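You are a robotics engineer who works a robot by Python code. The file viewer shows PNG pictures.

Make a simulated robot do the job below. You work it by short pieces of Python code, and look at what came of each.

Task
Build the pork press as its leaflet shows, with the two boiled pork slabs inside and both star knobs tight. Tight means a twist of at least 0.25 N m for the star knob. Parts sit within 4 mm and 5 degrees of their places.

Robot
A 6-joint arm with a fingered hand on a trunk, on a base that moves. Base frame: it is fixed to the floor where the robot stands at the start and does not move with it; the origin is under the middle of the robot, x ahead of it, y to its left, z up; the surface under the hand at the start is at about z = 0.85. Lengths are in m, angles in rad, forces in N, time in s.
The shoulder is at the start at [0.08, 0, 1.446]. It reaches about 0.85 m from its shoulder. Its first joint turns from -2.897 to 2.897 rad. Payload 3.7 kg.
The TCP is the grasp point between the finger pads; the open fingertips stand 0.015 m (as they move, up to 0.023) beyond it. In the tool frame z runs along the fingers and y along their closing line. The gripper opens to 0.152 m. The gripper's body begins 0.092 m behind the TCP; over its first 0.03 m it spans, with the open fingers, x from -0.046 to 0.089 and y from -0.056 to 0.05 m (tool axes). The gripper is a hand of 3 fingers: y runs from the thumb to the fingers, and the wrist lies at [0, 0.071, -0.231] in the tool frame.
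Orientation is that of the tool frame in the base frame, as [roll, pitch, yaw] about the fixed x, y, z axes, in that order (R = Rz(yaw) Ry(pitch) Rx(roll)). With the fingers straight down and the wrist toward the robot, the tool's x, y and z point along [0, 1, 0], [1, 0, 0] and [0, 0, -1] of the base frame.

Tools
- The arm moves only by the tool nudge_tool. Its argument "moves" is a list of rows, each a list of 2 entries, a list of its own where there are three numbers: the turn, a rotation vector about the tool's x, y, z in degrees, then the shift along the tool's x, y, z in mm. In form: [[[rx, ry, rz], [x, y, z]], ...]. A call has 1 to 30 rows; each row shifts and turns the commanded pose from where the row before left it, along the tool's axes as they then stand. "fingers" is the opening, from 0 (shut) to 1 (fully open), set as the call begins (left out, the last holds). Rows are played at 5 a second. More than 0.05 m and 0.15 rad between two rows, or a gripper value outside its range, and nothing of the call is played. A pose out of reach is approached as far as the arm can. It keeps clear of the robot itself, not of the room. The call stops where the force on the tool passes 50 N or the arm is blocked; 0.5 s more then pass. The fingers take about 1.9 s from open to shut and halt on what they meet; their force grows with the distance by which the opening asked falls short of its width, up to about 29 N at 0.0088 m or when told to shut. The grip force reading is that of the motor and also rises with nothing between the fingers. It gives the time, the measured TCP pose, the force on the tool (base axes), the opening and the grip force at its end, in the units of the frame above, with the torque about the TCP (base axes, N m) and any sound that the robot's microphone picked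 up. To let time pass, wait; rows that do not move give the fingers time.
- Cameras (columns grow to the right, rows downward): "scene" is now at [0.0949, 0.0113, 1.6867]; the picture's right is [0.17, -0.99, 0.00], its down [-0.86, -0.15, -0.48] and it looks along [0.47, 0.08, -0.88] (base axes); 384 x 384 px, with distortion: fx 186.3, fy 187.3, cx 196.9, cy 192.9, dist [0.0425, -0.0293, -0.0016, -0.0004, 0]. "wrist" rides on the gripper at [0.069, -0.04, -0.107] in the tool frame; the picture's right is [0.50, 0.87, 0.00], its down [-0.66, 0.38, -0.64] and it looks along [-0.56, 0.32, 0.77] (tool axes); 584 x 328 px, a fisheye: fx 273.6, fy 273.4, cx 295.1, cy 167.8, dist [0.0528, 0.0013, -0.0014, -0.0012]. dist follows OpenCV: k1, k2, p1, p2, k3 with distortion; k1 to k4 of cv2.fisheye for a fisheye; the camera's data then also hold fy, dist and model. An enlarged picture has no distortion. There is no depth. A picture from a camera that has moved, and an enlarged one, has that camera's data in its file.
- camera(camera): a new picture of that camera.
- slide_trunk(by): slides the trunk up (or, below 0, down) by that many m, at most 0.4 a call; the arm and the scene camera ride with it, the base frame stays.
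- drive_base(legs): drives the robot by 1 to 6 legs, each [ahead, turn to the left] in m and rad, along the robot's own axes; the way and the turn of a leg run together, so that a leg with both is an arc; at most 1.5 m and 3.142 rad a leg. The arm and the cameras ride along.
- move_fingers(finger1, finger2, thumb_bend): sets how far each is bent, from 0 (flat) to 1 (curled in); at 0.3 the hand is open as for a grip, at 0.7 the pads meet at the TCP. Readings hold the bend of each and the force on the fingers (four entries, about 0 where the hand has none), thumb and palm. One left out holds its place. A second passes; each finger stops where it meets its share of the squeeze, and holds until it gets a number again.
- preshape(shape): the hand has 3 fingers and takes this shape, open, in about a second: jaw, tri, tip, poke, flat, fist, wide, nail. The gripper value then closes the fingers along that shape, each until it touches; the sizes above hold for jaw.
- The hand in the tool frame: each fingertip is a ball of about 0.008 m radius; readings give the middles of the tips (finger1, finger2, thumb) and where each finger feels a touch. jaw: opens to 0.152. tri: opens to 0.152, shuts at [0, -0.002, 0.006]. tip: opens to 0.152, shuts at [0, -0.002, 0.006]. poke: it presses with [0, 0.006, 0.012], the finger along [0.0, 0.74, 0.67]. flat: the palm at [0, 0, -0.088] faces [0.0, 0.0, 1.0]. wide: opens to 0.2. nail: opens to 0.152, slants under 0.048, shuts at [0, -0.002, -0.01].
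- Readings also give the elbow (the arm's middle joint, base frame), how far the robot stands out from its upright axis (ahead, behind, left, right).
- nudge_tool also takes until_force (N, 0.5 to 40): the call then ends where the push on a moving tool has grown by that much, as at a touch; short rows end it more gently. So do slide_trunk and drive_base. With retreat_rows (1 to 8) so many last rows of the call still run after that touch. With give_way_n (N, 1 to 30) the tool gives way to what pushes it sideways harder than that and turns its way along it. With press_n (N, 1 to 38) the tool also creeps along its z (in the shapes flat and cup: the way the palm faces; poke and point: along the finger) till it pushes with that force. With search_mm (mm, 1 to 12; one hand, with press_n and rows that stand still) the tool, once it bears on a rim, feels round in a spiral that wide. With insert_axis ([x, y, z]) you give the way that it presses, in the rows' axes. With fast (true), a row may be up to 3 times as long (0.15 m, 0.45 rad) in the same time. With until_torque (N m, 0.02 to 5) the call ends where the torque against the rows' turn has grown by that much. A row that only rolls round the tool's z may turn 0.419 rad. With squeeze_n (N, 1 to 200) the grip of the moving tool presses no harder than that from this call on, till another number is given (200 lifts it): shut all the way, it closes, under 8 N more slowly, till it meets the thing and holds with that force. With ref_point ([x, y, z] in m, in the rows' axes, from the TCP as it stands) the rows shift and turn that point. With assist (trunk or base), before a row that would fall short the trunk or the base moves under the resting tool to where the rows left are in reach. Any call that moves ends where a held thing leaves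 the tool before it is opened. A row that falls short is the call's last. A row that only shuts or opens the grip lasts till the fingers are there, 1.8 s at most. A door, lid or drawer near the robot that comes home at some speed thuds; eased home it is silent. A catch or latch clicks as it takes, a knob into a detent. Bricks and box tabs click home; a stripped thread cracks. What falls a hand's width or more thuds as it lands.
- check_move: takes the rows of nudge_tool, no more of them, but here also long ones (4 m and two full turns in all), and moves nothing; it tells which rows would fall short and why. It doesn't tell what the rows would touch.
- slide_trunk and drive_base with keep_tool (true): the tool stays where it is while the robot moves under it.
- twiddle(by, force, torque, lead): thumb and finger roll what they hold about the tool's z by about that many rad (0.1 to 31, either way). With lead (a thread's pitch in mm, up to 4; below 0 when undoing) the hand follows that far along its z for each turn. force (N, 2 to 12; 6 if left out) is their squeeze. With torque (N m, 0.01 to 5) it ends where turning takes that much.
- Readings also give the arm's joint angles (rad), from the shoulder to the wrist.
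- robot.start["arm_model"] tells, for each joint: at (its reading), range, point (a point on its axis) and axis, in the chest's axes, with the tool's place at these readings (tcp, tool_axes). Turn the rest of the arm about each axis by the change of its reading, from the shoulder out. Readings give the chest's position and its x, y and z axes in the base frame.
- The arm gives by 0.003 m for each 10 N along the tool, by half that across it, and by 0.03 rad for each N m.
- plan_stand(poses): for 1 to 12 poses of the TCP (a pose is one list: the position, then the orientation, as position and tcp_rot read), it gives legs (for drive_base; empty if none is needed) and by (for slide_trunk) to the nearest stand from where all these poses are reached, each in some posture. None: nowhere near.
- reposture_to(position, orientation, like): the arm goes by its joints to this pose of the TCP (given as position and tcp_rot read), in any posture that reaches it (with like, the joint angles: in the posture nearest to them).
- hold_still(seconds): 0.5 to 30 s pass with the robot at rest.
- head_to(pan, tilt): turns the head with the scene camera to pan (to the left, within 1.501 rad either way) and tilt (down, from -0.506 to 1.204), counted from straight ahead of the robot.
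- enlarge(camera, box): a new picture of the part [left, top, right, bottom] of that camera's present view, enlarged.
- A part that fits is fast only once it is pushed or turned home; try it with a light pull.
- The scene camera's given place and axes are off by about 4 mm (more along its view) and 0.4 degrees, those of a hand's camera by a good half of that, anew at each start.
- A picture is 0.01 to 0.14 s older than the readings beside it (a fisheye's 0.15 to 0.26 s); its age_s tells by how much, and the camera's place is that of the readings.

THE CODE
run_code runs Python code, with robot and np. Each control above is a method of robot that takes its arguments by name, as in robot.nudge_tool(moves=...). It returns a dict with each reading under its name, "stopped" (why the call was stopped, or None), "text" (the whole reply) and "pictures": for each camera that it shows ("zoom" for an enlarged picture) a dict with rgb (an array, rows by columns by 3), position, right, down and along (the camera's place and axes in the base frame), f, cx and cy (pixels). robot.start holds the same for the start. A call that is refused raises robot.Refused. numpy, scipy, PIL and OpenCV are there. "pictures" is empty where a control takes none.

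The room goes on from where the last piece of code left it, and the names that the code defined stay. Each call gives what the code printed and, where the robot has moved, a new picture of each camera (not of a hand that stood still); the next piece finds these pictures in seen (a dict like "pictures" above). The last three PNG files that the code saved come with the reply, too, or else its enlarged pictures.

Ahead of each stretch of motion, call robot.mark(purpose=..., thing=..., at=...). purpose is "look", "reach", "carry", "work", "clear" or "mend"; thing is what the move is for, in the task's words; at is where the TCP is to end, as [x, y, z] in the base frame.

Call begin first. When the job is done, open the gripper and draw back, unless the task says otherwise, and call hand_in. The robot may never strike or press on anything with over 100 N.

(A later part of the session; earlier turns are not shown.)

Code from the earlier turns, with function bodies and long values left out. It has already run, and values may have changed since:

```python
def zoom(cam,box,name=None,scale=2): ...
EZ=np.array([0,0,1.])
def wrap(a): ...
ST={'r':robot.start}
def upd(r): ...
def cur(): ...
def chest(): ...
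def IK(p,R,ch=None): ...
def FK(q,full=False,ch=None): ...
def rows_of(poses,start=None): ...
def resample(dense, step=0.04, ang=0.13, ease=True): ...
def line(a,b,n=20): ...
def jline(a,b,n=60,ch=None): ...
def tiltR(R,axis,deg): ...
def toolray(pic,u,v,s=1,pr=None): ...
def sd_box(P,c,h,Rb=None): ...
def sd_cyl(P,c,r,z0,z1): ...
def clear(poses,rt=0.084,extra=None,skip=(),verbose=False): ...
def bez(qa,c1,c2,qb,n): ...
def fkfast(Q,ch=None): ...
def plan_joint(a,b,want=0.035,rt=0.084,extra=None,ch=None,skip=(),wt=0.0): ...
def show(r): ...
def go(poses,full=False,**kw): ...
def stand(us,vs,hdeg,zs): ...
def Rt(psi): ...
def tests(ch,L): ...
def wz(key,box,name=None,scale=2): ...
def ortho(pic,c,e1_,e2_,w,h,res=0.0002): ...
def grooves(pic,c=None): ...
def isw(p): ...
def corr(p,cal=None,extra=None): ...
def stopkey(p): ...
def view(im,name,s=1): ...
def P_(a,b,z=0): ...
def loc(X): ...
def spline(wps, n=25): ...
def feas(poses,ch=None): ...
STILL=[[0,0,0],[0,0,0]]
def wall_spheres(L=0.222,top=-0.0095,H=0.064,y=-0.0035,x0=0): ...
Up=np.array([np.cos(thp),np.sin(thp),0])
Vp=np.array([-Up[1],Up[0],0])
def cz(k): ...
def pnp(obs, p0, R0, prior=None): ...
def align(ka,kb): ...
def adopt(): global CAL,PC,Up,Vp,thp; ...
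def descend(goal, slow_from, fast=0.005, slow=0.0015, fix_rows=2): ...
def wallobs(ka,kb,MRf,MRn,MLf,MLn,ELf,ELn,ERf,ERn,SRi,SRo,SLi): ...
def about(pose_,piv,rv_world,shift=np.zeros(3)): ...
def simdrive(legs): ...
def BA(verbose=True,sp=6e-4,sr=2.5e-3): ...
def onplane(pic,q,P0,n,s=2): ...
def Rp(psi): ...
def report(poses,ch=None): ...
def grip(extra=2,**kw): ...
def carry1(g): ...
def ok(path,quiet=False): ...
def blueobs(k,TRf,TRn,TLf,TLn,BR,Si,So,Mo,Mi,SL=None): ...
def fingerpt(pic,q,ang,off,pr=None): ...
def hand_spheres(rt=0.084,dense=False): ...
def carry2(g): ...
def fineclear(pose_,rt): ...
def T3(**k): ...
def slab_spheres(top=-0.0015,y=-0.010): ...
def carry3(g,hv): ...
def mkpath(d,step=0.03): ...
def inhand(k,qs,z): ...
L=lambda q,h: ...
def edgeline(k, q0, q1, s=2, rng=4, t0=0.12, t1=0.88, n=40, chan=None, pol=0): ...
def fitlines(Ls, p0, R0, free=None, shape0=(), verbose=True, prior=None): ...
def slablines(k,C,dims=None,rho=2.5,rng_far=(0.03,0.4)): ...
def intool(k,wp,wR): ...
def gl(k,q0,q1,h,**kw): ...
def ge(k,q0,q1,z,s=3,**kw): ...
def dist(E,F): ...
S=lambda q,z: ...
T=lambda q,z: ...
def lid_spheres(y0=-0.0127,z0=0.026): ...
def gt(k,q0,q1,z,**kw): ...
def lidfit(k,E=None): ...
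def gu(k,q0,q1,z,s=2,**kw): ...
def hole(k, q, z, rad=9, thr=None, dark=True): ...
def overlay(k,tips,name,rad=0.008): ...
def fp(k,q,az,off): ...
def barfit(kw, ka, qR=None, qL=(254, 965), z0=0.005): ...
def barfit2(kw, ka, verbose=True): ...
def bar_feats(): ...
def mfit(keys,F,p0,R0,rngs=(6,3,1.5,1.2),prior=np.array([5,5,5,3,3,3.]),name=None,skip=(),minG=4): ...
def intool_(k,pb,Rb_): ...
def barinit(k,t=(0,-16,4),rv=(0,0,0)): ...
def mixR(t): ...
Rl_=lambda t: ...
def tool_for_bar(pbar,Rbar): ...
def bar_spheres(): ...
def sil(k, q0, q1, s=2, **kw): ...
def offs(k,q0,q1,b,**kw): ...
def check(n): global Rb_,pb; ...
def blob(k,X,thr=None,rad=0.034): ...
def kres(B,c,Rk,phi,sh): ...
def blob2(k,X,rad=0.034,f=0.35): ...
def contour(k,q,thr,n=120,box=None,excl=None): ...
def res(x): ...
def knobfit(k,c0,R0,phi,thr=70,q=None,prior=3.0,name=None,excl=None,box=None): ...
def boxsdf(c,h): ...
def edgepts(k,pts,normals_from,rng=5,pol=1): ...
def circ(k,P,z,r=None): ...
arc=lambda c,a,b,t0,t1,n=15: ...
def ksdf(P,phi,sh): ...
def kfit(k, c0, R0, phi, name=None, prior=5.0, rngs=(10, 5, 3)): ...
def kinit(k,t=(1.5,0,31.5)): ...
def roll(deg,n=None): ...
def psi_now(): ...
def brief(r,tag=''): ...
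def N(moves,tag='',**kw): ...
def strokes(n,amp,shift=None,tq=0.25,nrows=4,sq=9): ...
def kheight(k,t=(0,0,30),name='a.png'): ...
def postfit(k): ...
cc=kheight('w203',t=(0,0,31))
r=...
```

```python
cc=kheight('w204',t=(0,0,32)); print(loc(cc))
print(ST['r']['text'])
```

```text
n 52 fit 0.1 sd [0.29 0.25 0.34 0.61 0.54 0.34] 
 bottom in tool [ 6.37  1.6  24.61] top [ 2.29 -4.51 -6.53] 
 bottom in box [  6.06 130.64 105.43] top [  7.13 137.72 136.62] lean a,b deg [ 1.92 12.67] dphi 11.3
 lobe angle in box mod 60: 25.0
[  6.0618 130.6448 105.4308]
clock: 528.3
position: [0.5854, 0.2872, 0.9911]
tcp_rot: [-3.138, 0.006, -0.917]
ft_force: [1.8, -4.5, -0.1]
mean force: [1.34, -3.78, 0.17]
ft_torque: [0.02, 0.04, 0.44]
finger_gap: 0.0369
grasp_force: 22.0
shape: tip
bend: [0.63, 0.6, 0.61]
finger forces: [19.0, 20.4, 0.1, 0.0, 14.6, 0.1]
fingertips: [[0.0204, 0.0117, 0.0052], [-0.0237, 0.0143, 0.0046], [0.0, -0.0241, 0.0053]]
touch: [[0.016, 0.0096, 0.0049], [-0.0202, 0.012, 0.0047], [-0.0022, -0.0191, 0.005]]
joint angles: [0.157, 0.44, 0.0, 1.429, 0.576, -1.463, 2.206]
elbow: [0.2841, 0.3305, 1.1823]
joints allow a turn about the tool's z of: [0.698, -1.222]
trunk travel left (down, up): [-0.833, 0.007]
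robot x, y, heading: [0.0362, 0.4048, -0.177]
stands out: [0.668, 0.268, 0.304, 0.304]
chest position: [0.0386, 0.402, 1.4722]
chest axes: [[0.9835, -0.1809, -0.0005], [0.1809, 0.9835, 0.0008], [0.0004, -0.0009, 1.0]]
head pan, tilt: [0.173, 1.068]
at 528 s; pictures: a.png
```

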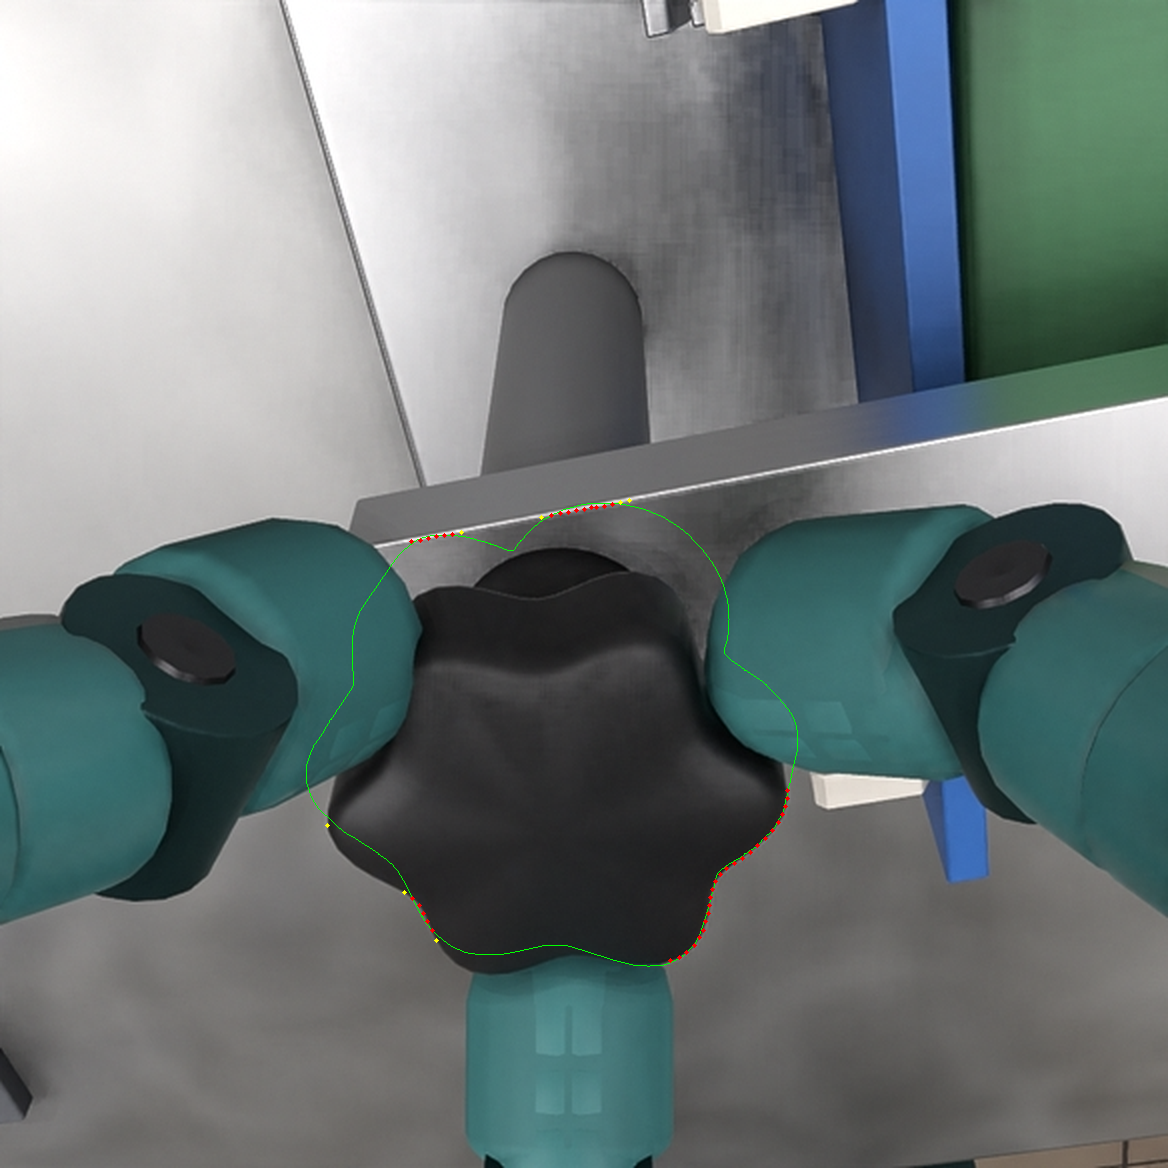

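```python
p,R=cur()
t0=R.T@(P_(0.0003,0.1372,0.098)-p)*1000
print(t0)
c0_,R0_=kinit('w204',tuple(t0))
for ph0 in (22,25):
    d=Up*np.cos(np.radians(ph0))+Vp*np.sin(np.radians(ph0)); dl=R0_.T@d; ph=np.arctan2(dl[1],dl[0])
    cc,Rk=kfit('w204',c0_,R0_,ph,name='a.png',rngs=(10,6,4,3),prior=0.5)
    d=Rk@np.array([np.cos(ph),np.sin(ph),0]); print(' lobe angle in box mod 60: %.1f'%(np.degrees(np.arctan2(d@Vp,d@Up))%60))
```

```text
[-2.2451  0.5561 32.096 ]
n 93 fit 0.03 sd [0.12 0.12 0.12 0.31 0.22 0.22] 
 bottom in tool [-3.13  0.99 32.02] top [-3.14  0.72  0.02] 
 bottom in box [ -0.64 137.46  98.08] top [ -0.41 137.46 130.08] lean a,b deg [ 0.42 -0.  ] dphi 1.9
 lobe angle in box mod 60: 23.9
n 93 fit 0.02 sd [0.11 0.1  0.12 0.26 0.21 0.21] 
 bottom in tool [-3.14  0.99 32.04] top [-3.15  0.72  0.04] 
 bottom in box [ -0.66 137.47  98.06] top [ -0.41 137.46 130.06] lean a,b deg [ 0.43 -0.01] dphi -1.2
 lobe angle in box mod 60: 23.8
at 528 s; pictures: a.png
```

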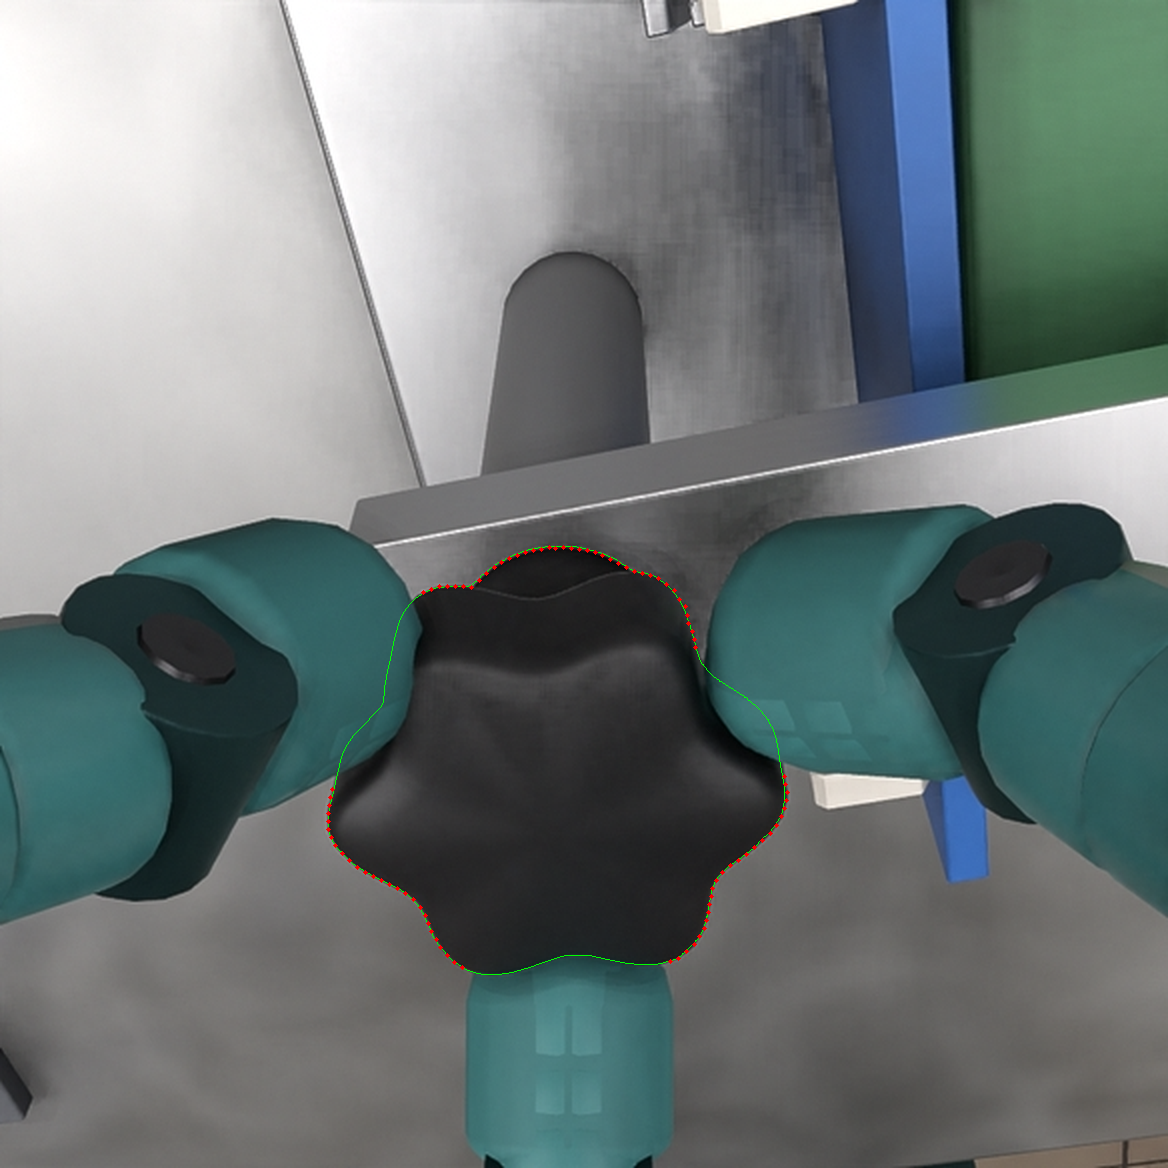

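```python
p,R=cur()
end=P_(-0.15,0.17,0.27)
path=resample(spline([(p,R),(p+EZ*0.085,R),(end,R)]),step=0.035)
print(len(path), ok(path), clear(path[2:]))
if ok(path,quiet=True):
    robot.mark(purpose='clear',thing='second star knob',at=[float(x) for x in end])
    r=go([STILL]*3+rows_of(path),fingers=0.6)
    print(loc(cur()[0]))
```

```text
would fall short: row 8, 9 (row 8: joint 5 at its end (1 is at the shoulder); short by 0.01 m and 0.0 rad; no clear posture reaches the last pose from here; it does with the base -0.1 m ahead and 0.0 to the left; it does with the tool turned by [0.157, -0.209, 0.0] rad about the base axes; with assist the robot looks for a place from which the rows are in reach)
9 False {'table': (0.1966, 0), 'leaflet': (0.1816, 0), 'postR': (0.2013, 0), 'postL': (0.1098, 0), 'rack': (0.2108, 0), 'clips': (0.1752, 0), 'wallF': (0.1279, 0), 'wallN': (0.1369, 0), 'blueL': (0.1301, 0), 'blueR': (0.1891, 0), 'knobs': (0.214, 0), 'bar': (0.0939, 0), 'knobR': (0.1774, 0)}
would fall short: row 8, 9 (row 8: joint 5 at its end (1 is at the shoulder); short by 0.01 m and 0.0 rad; no clear posture reaches the last pose from here; it does with the base -0.1 m ahead and 0.0 to the left; it does with the tool turned by [0.157, -0.209, 0.0] rad about the base axes; with assist the robot looks for a place from which the rows are in reach)
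at 528 s; pictures: scene, wrist
```

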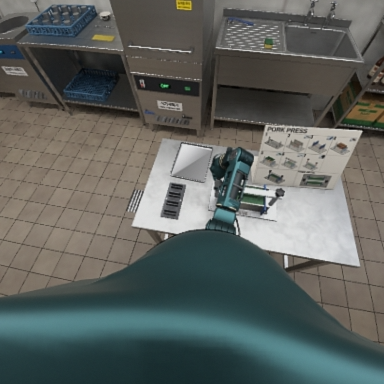

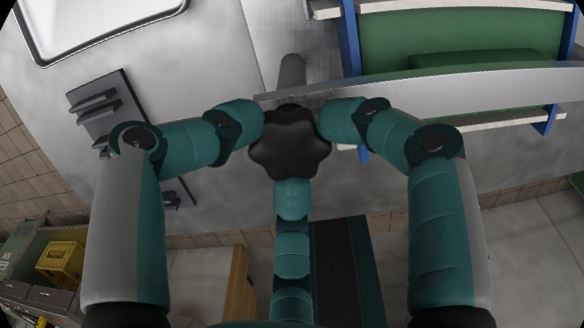

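```python
p,R=cur()
for e in [(-0.06,0.26,0.26),(-0.08,0.22,0.26),(-0.04,0.28,0.27),(-0.1,0.25,0.25)]:
    end=P_(*e)
    path=resample(spline([(p,R),(p+EZ*0.085,R),(end,R)]),step=0.035)
    print(e,len(path)); ok(path)
```

```text
(-0.06, 0.26, 0.26) 8
every row is in reach
(-0.08, 0.22, 0.26) 7
every row is in reach
(-0.04, 0.28, 0.27) 8
every row is in reach
(-0.1, 0.25, 0.25) 8
every row is in reach
at 528 s; pictures: scene, wrist
```

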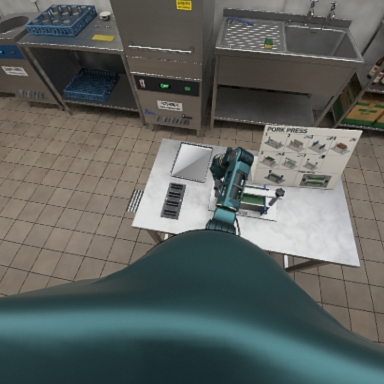

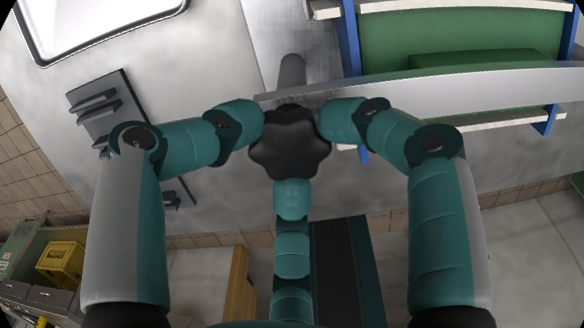

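```python
p,R=cur()
end=P_(-0.08,0.27,0.255)
path=resample(spline([(p,R),(p+EZ*0.085,R),(end,R)]),step=0.035)
if ok(path):
    robot.mark(purpose='clear',thing='second star knob',at=[float(x) for x in end])
    r=go([STILL]*4+rows_of(path),fingers=1.0)
    print(loc(cur()[0]))
    zoom('scene',[195,160,295,235],'s.png',2)
    wz('w205',[290,0,584,200],'w.png',2)
```

```text
every row is in reach
stopped None | t 533.3 | uvz [0.4379 0.5277 1.1162] rot [179.97   0.17 -53.  ] F [-1.3, 0.2, 0.1] T [-0.04, -0.03, -0.02] gap 0.1513 grip 0.1 ff [0.1, 0.1, 0.0, 0.0, 0.1, 0.1]
    ["joints allow a turn about the tool's z of: [0.349, -0.524]"]
[-83.016  273.1137 255.1837]
at 533 s; pictures: scene, wrist, s.png, w.png
```

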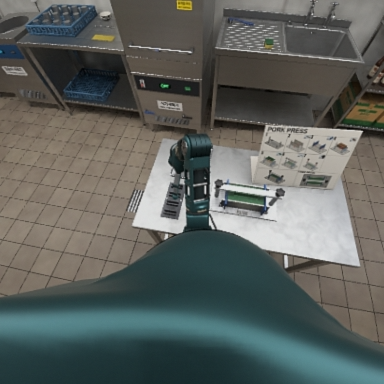

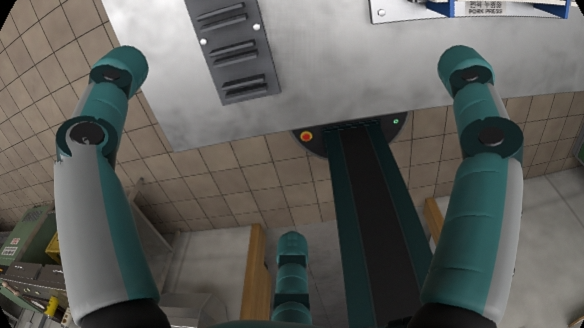

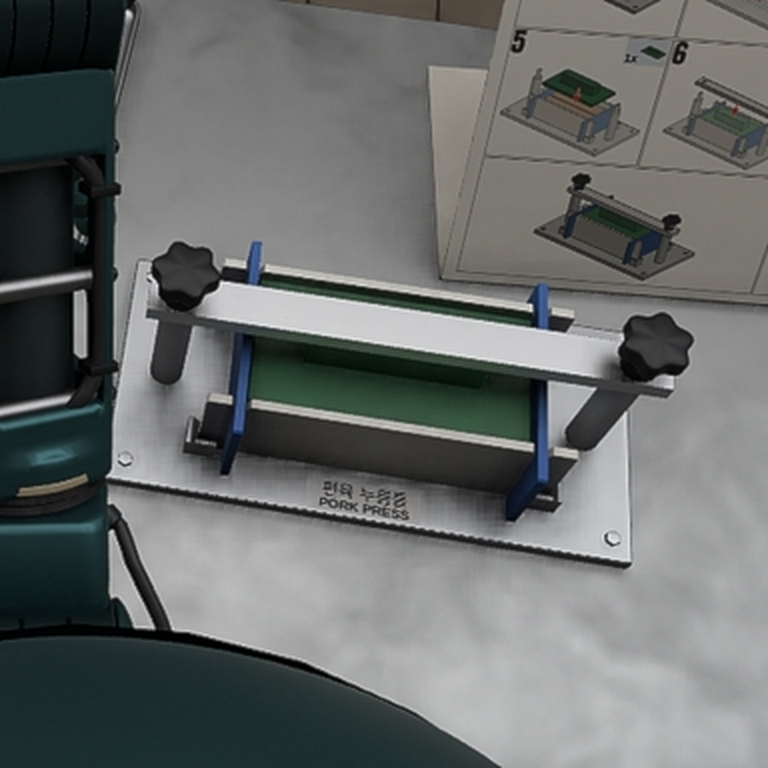

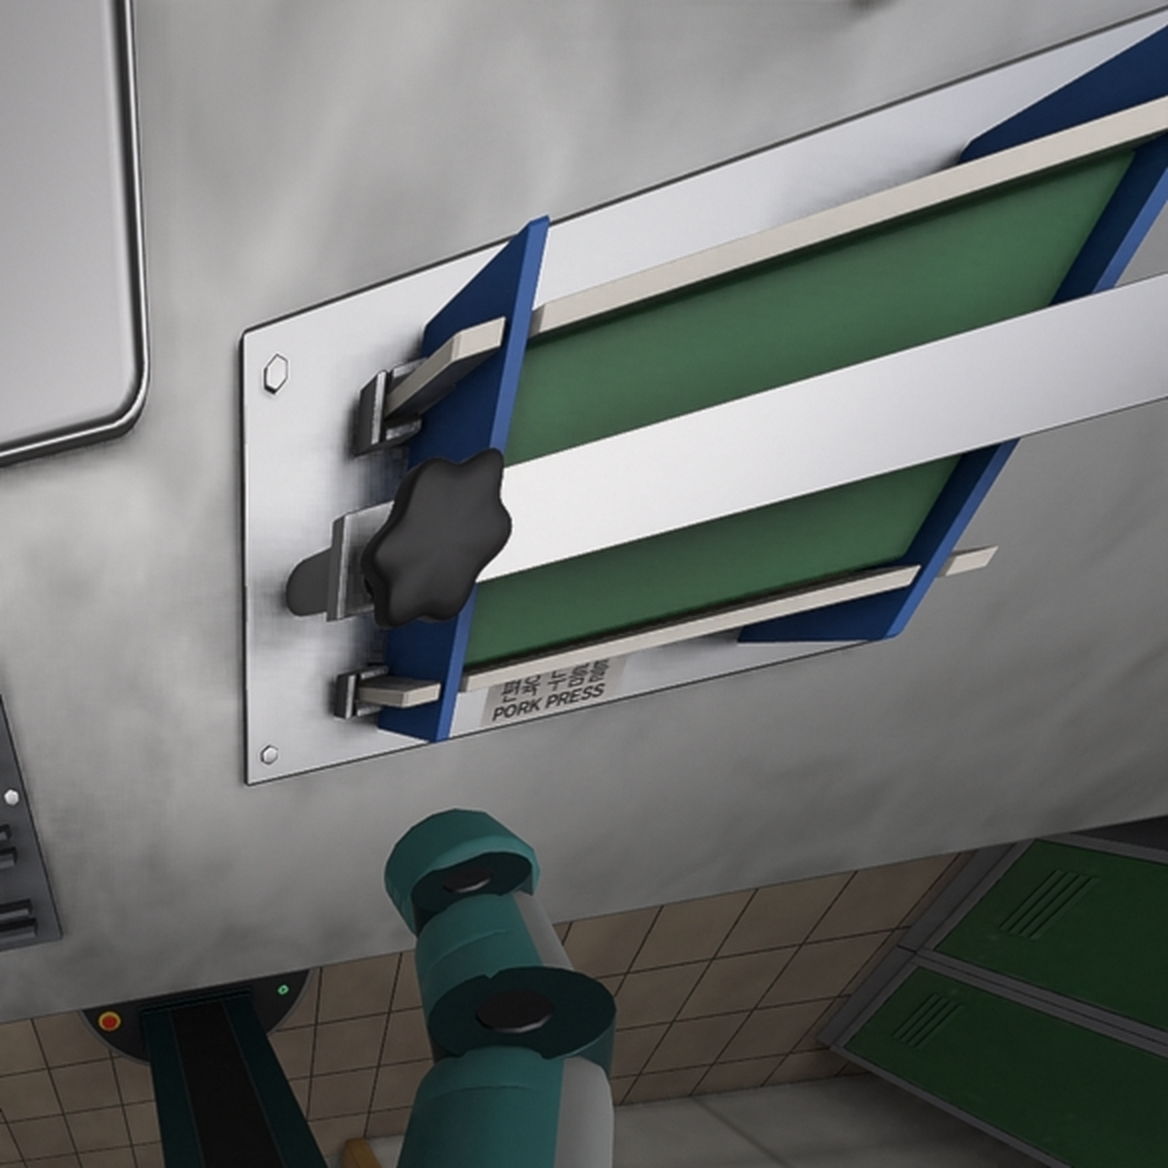

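```python
zoom('scene',[255,120,365,195],'l.png',2)
zoom('scene',[280,165,345,195],'l2.png',2)
zoom('scene',[130,125,365,270],'t.png',2)
```

```text
at 533 s; pictures: l.png, l2.png, t.png
```

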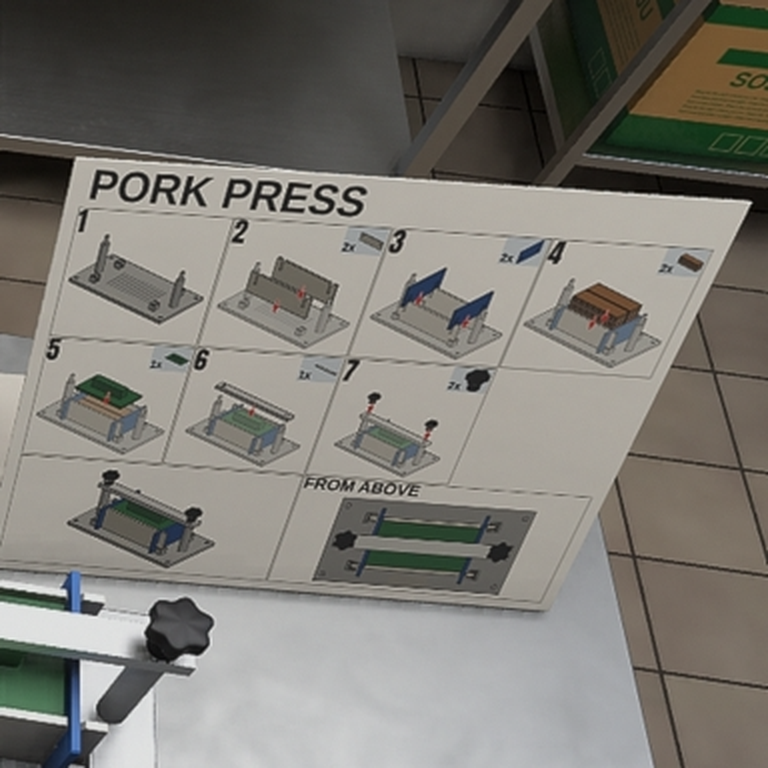

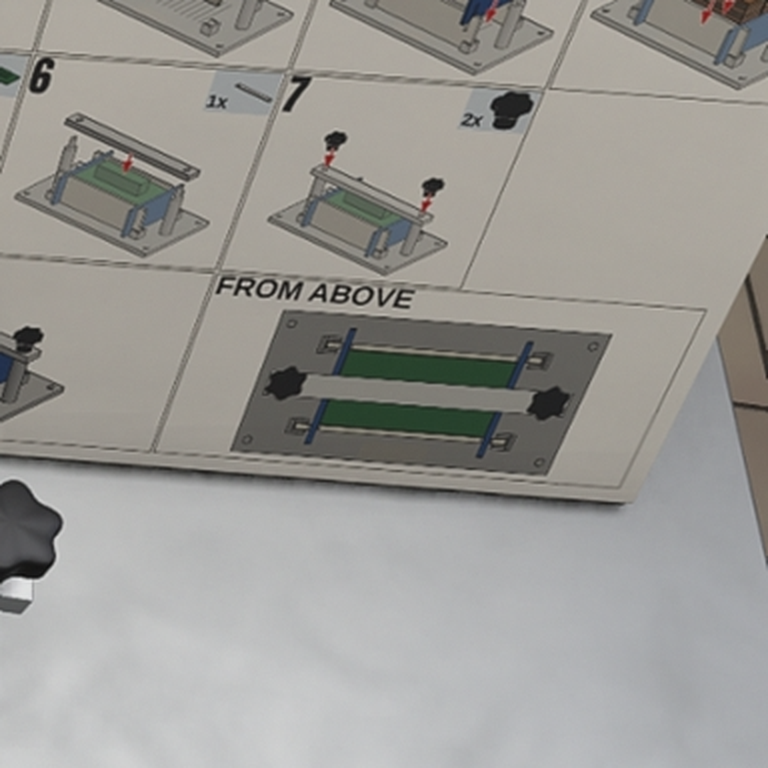

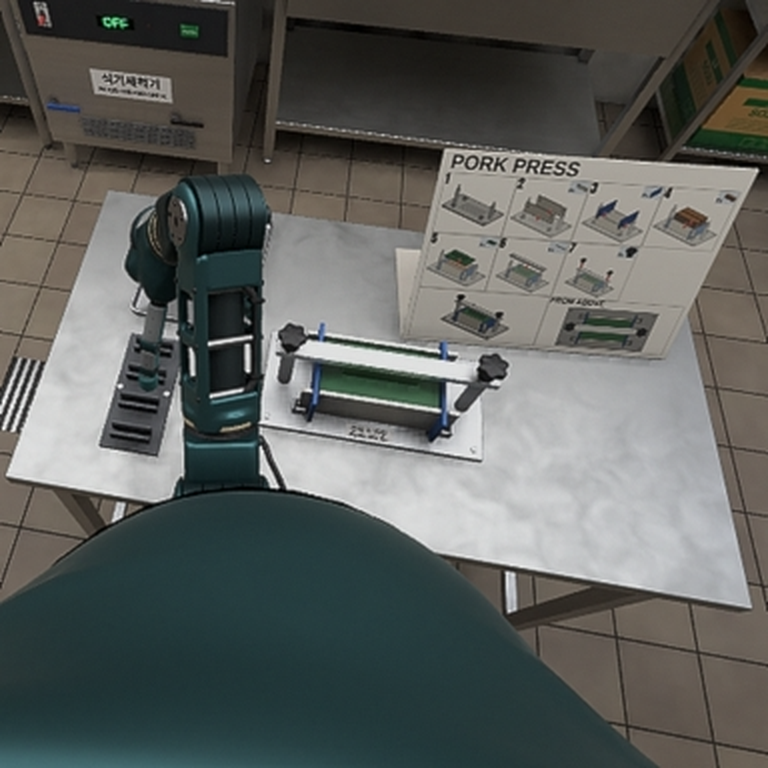

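Request:
hand_in()

```text
Handed in.
```

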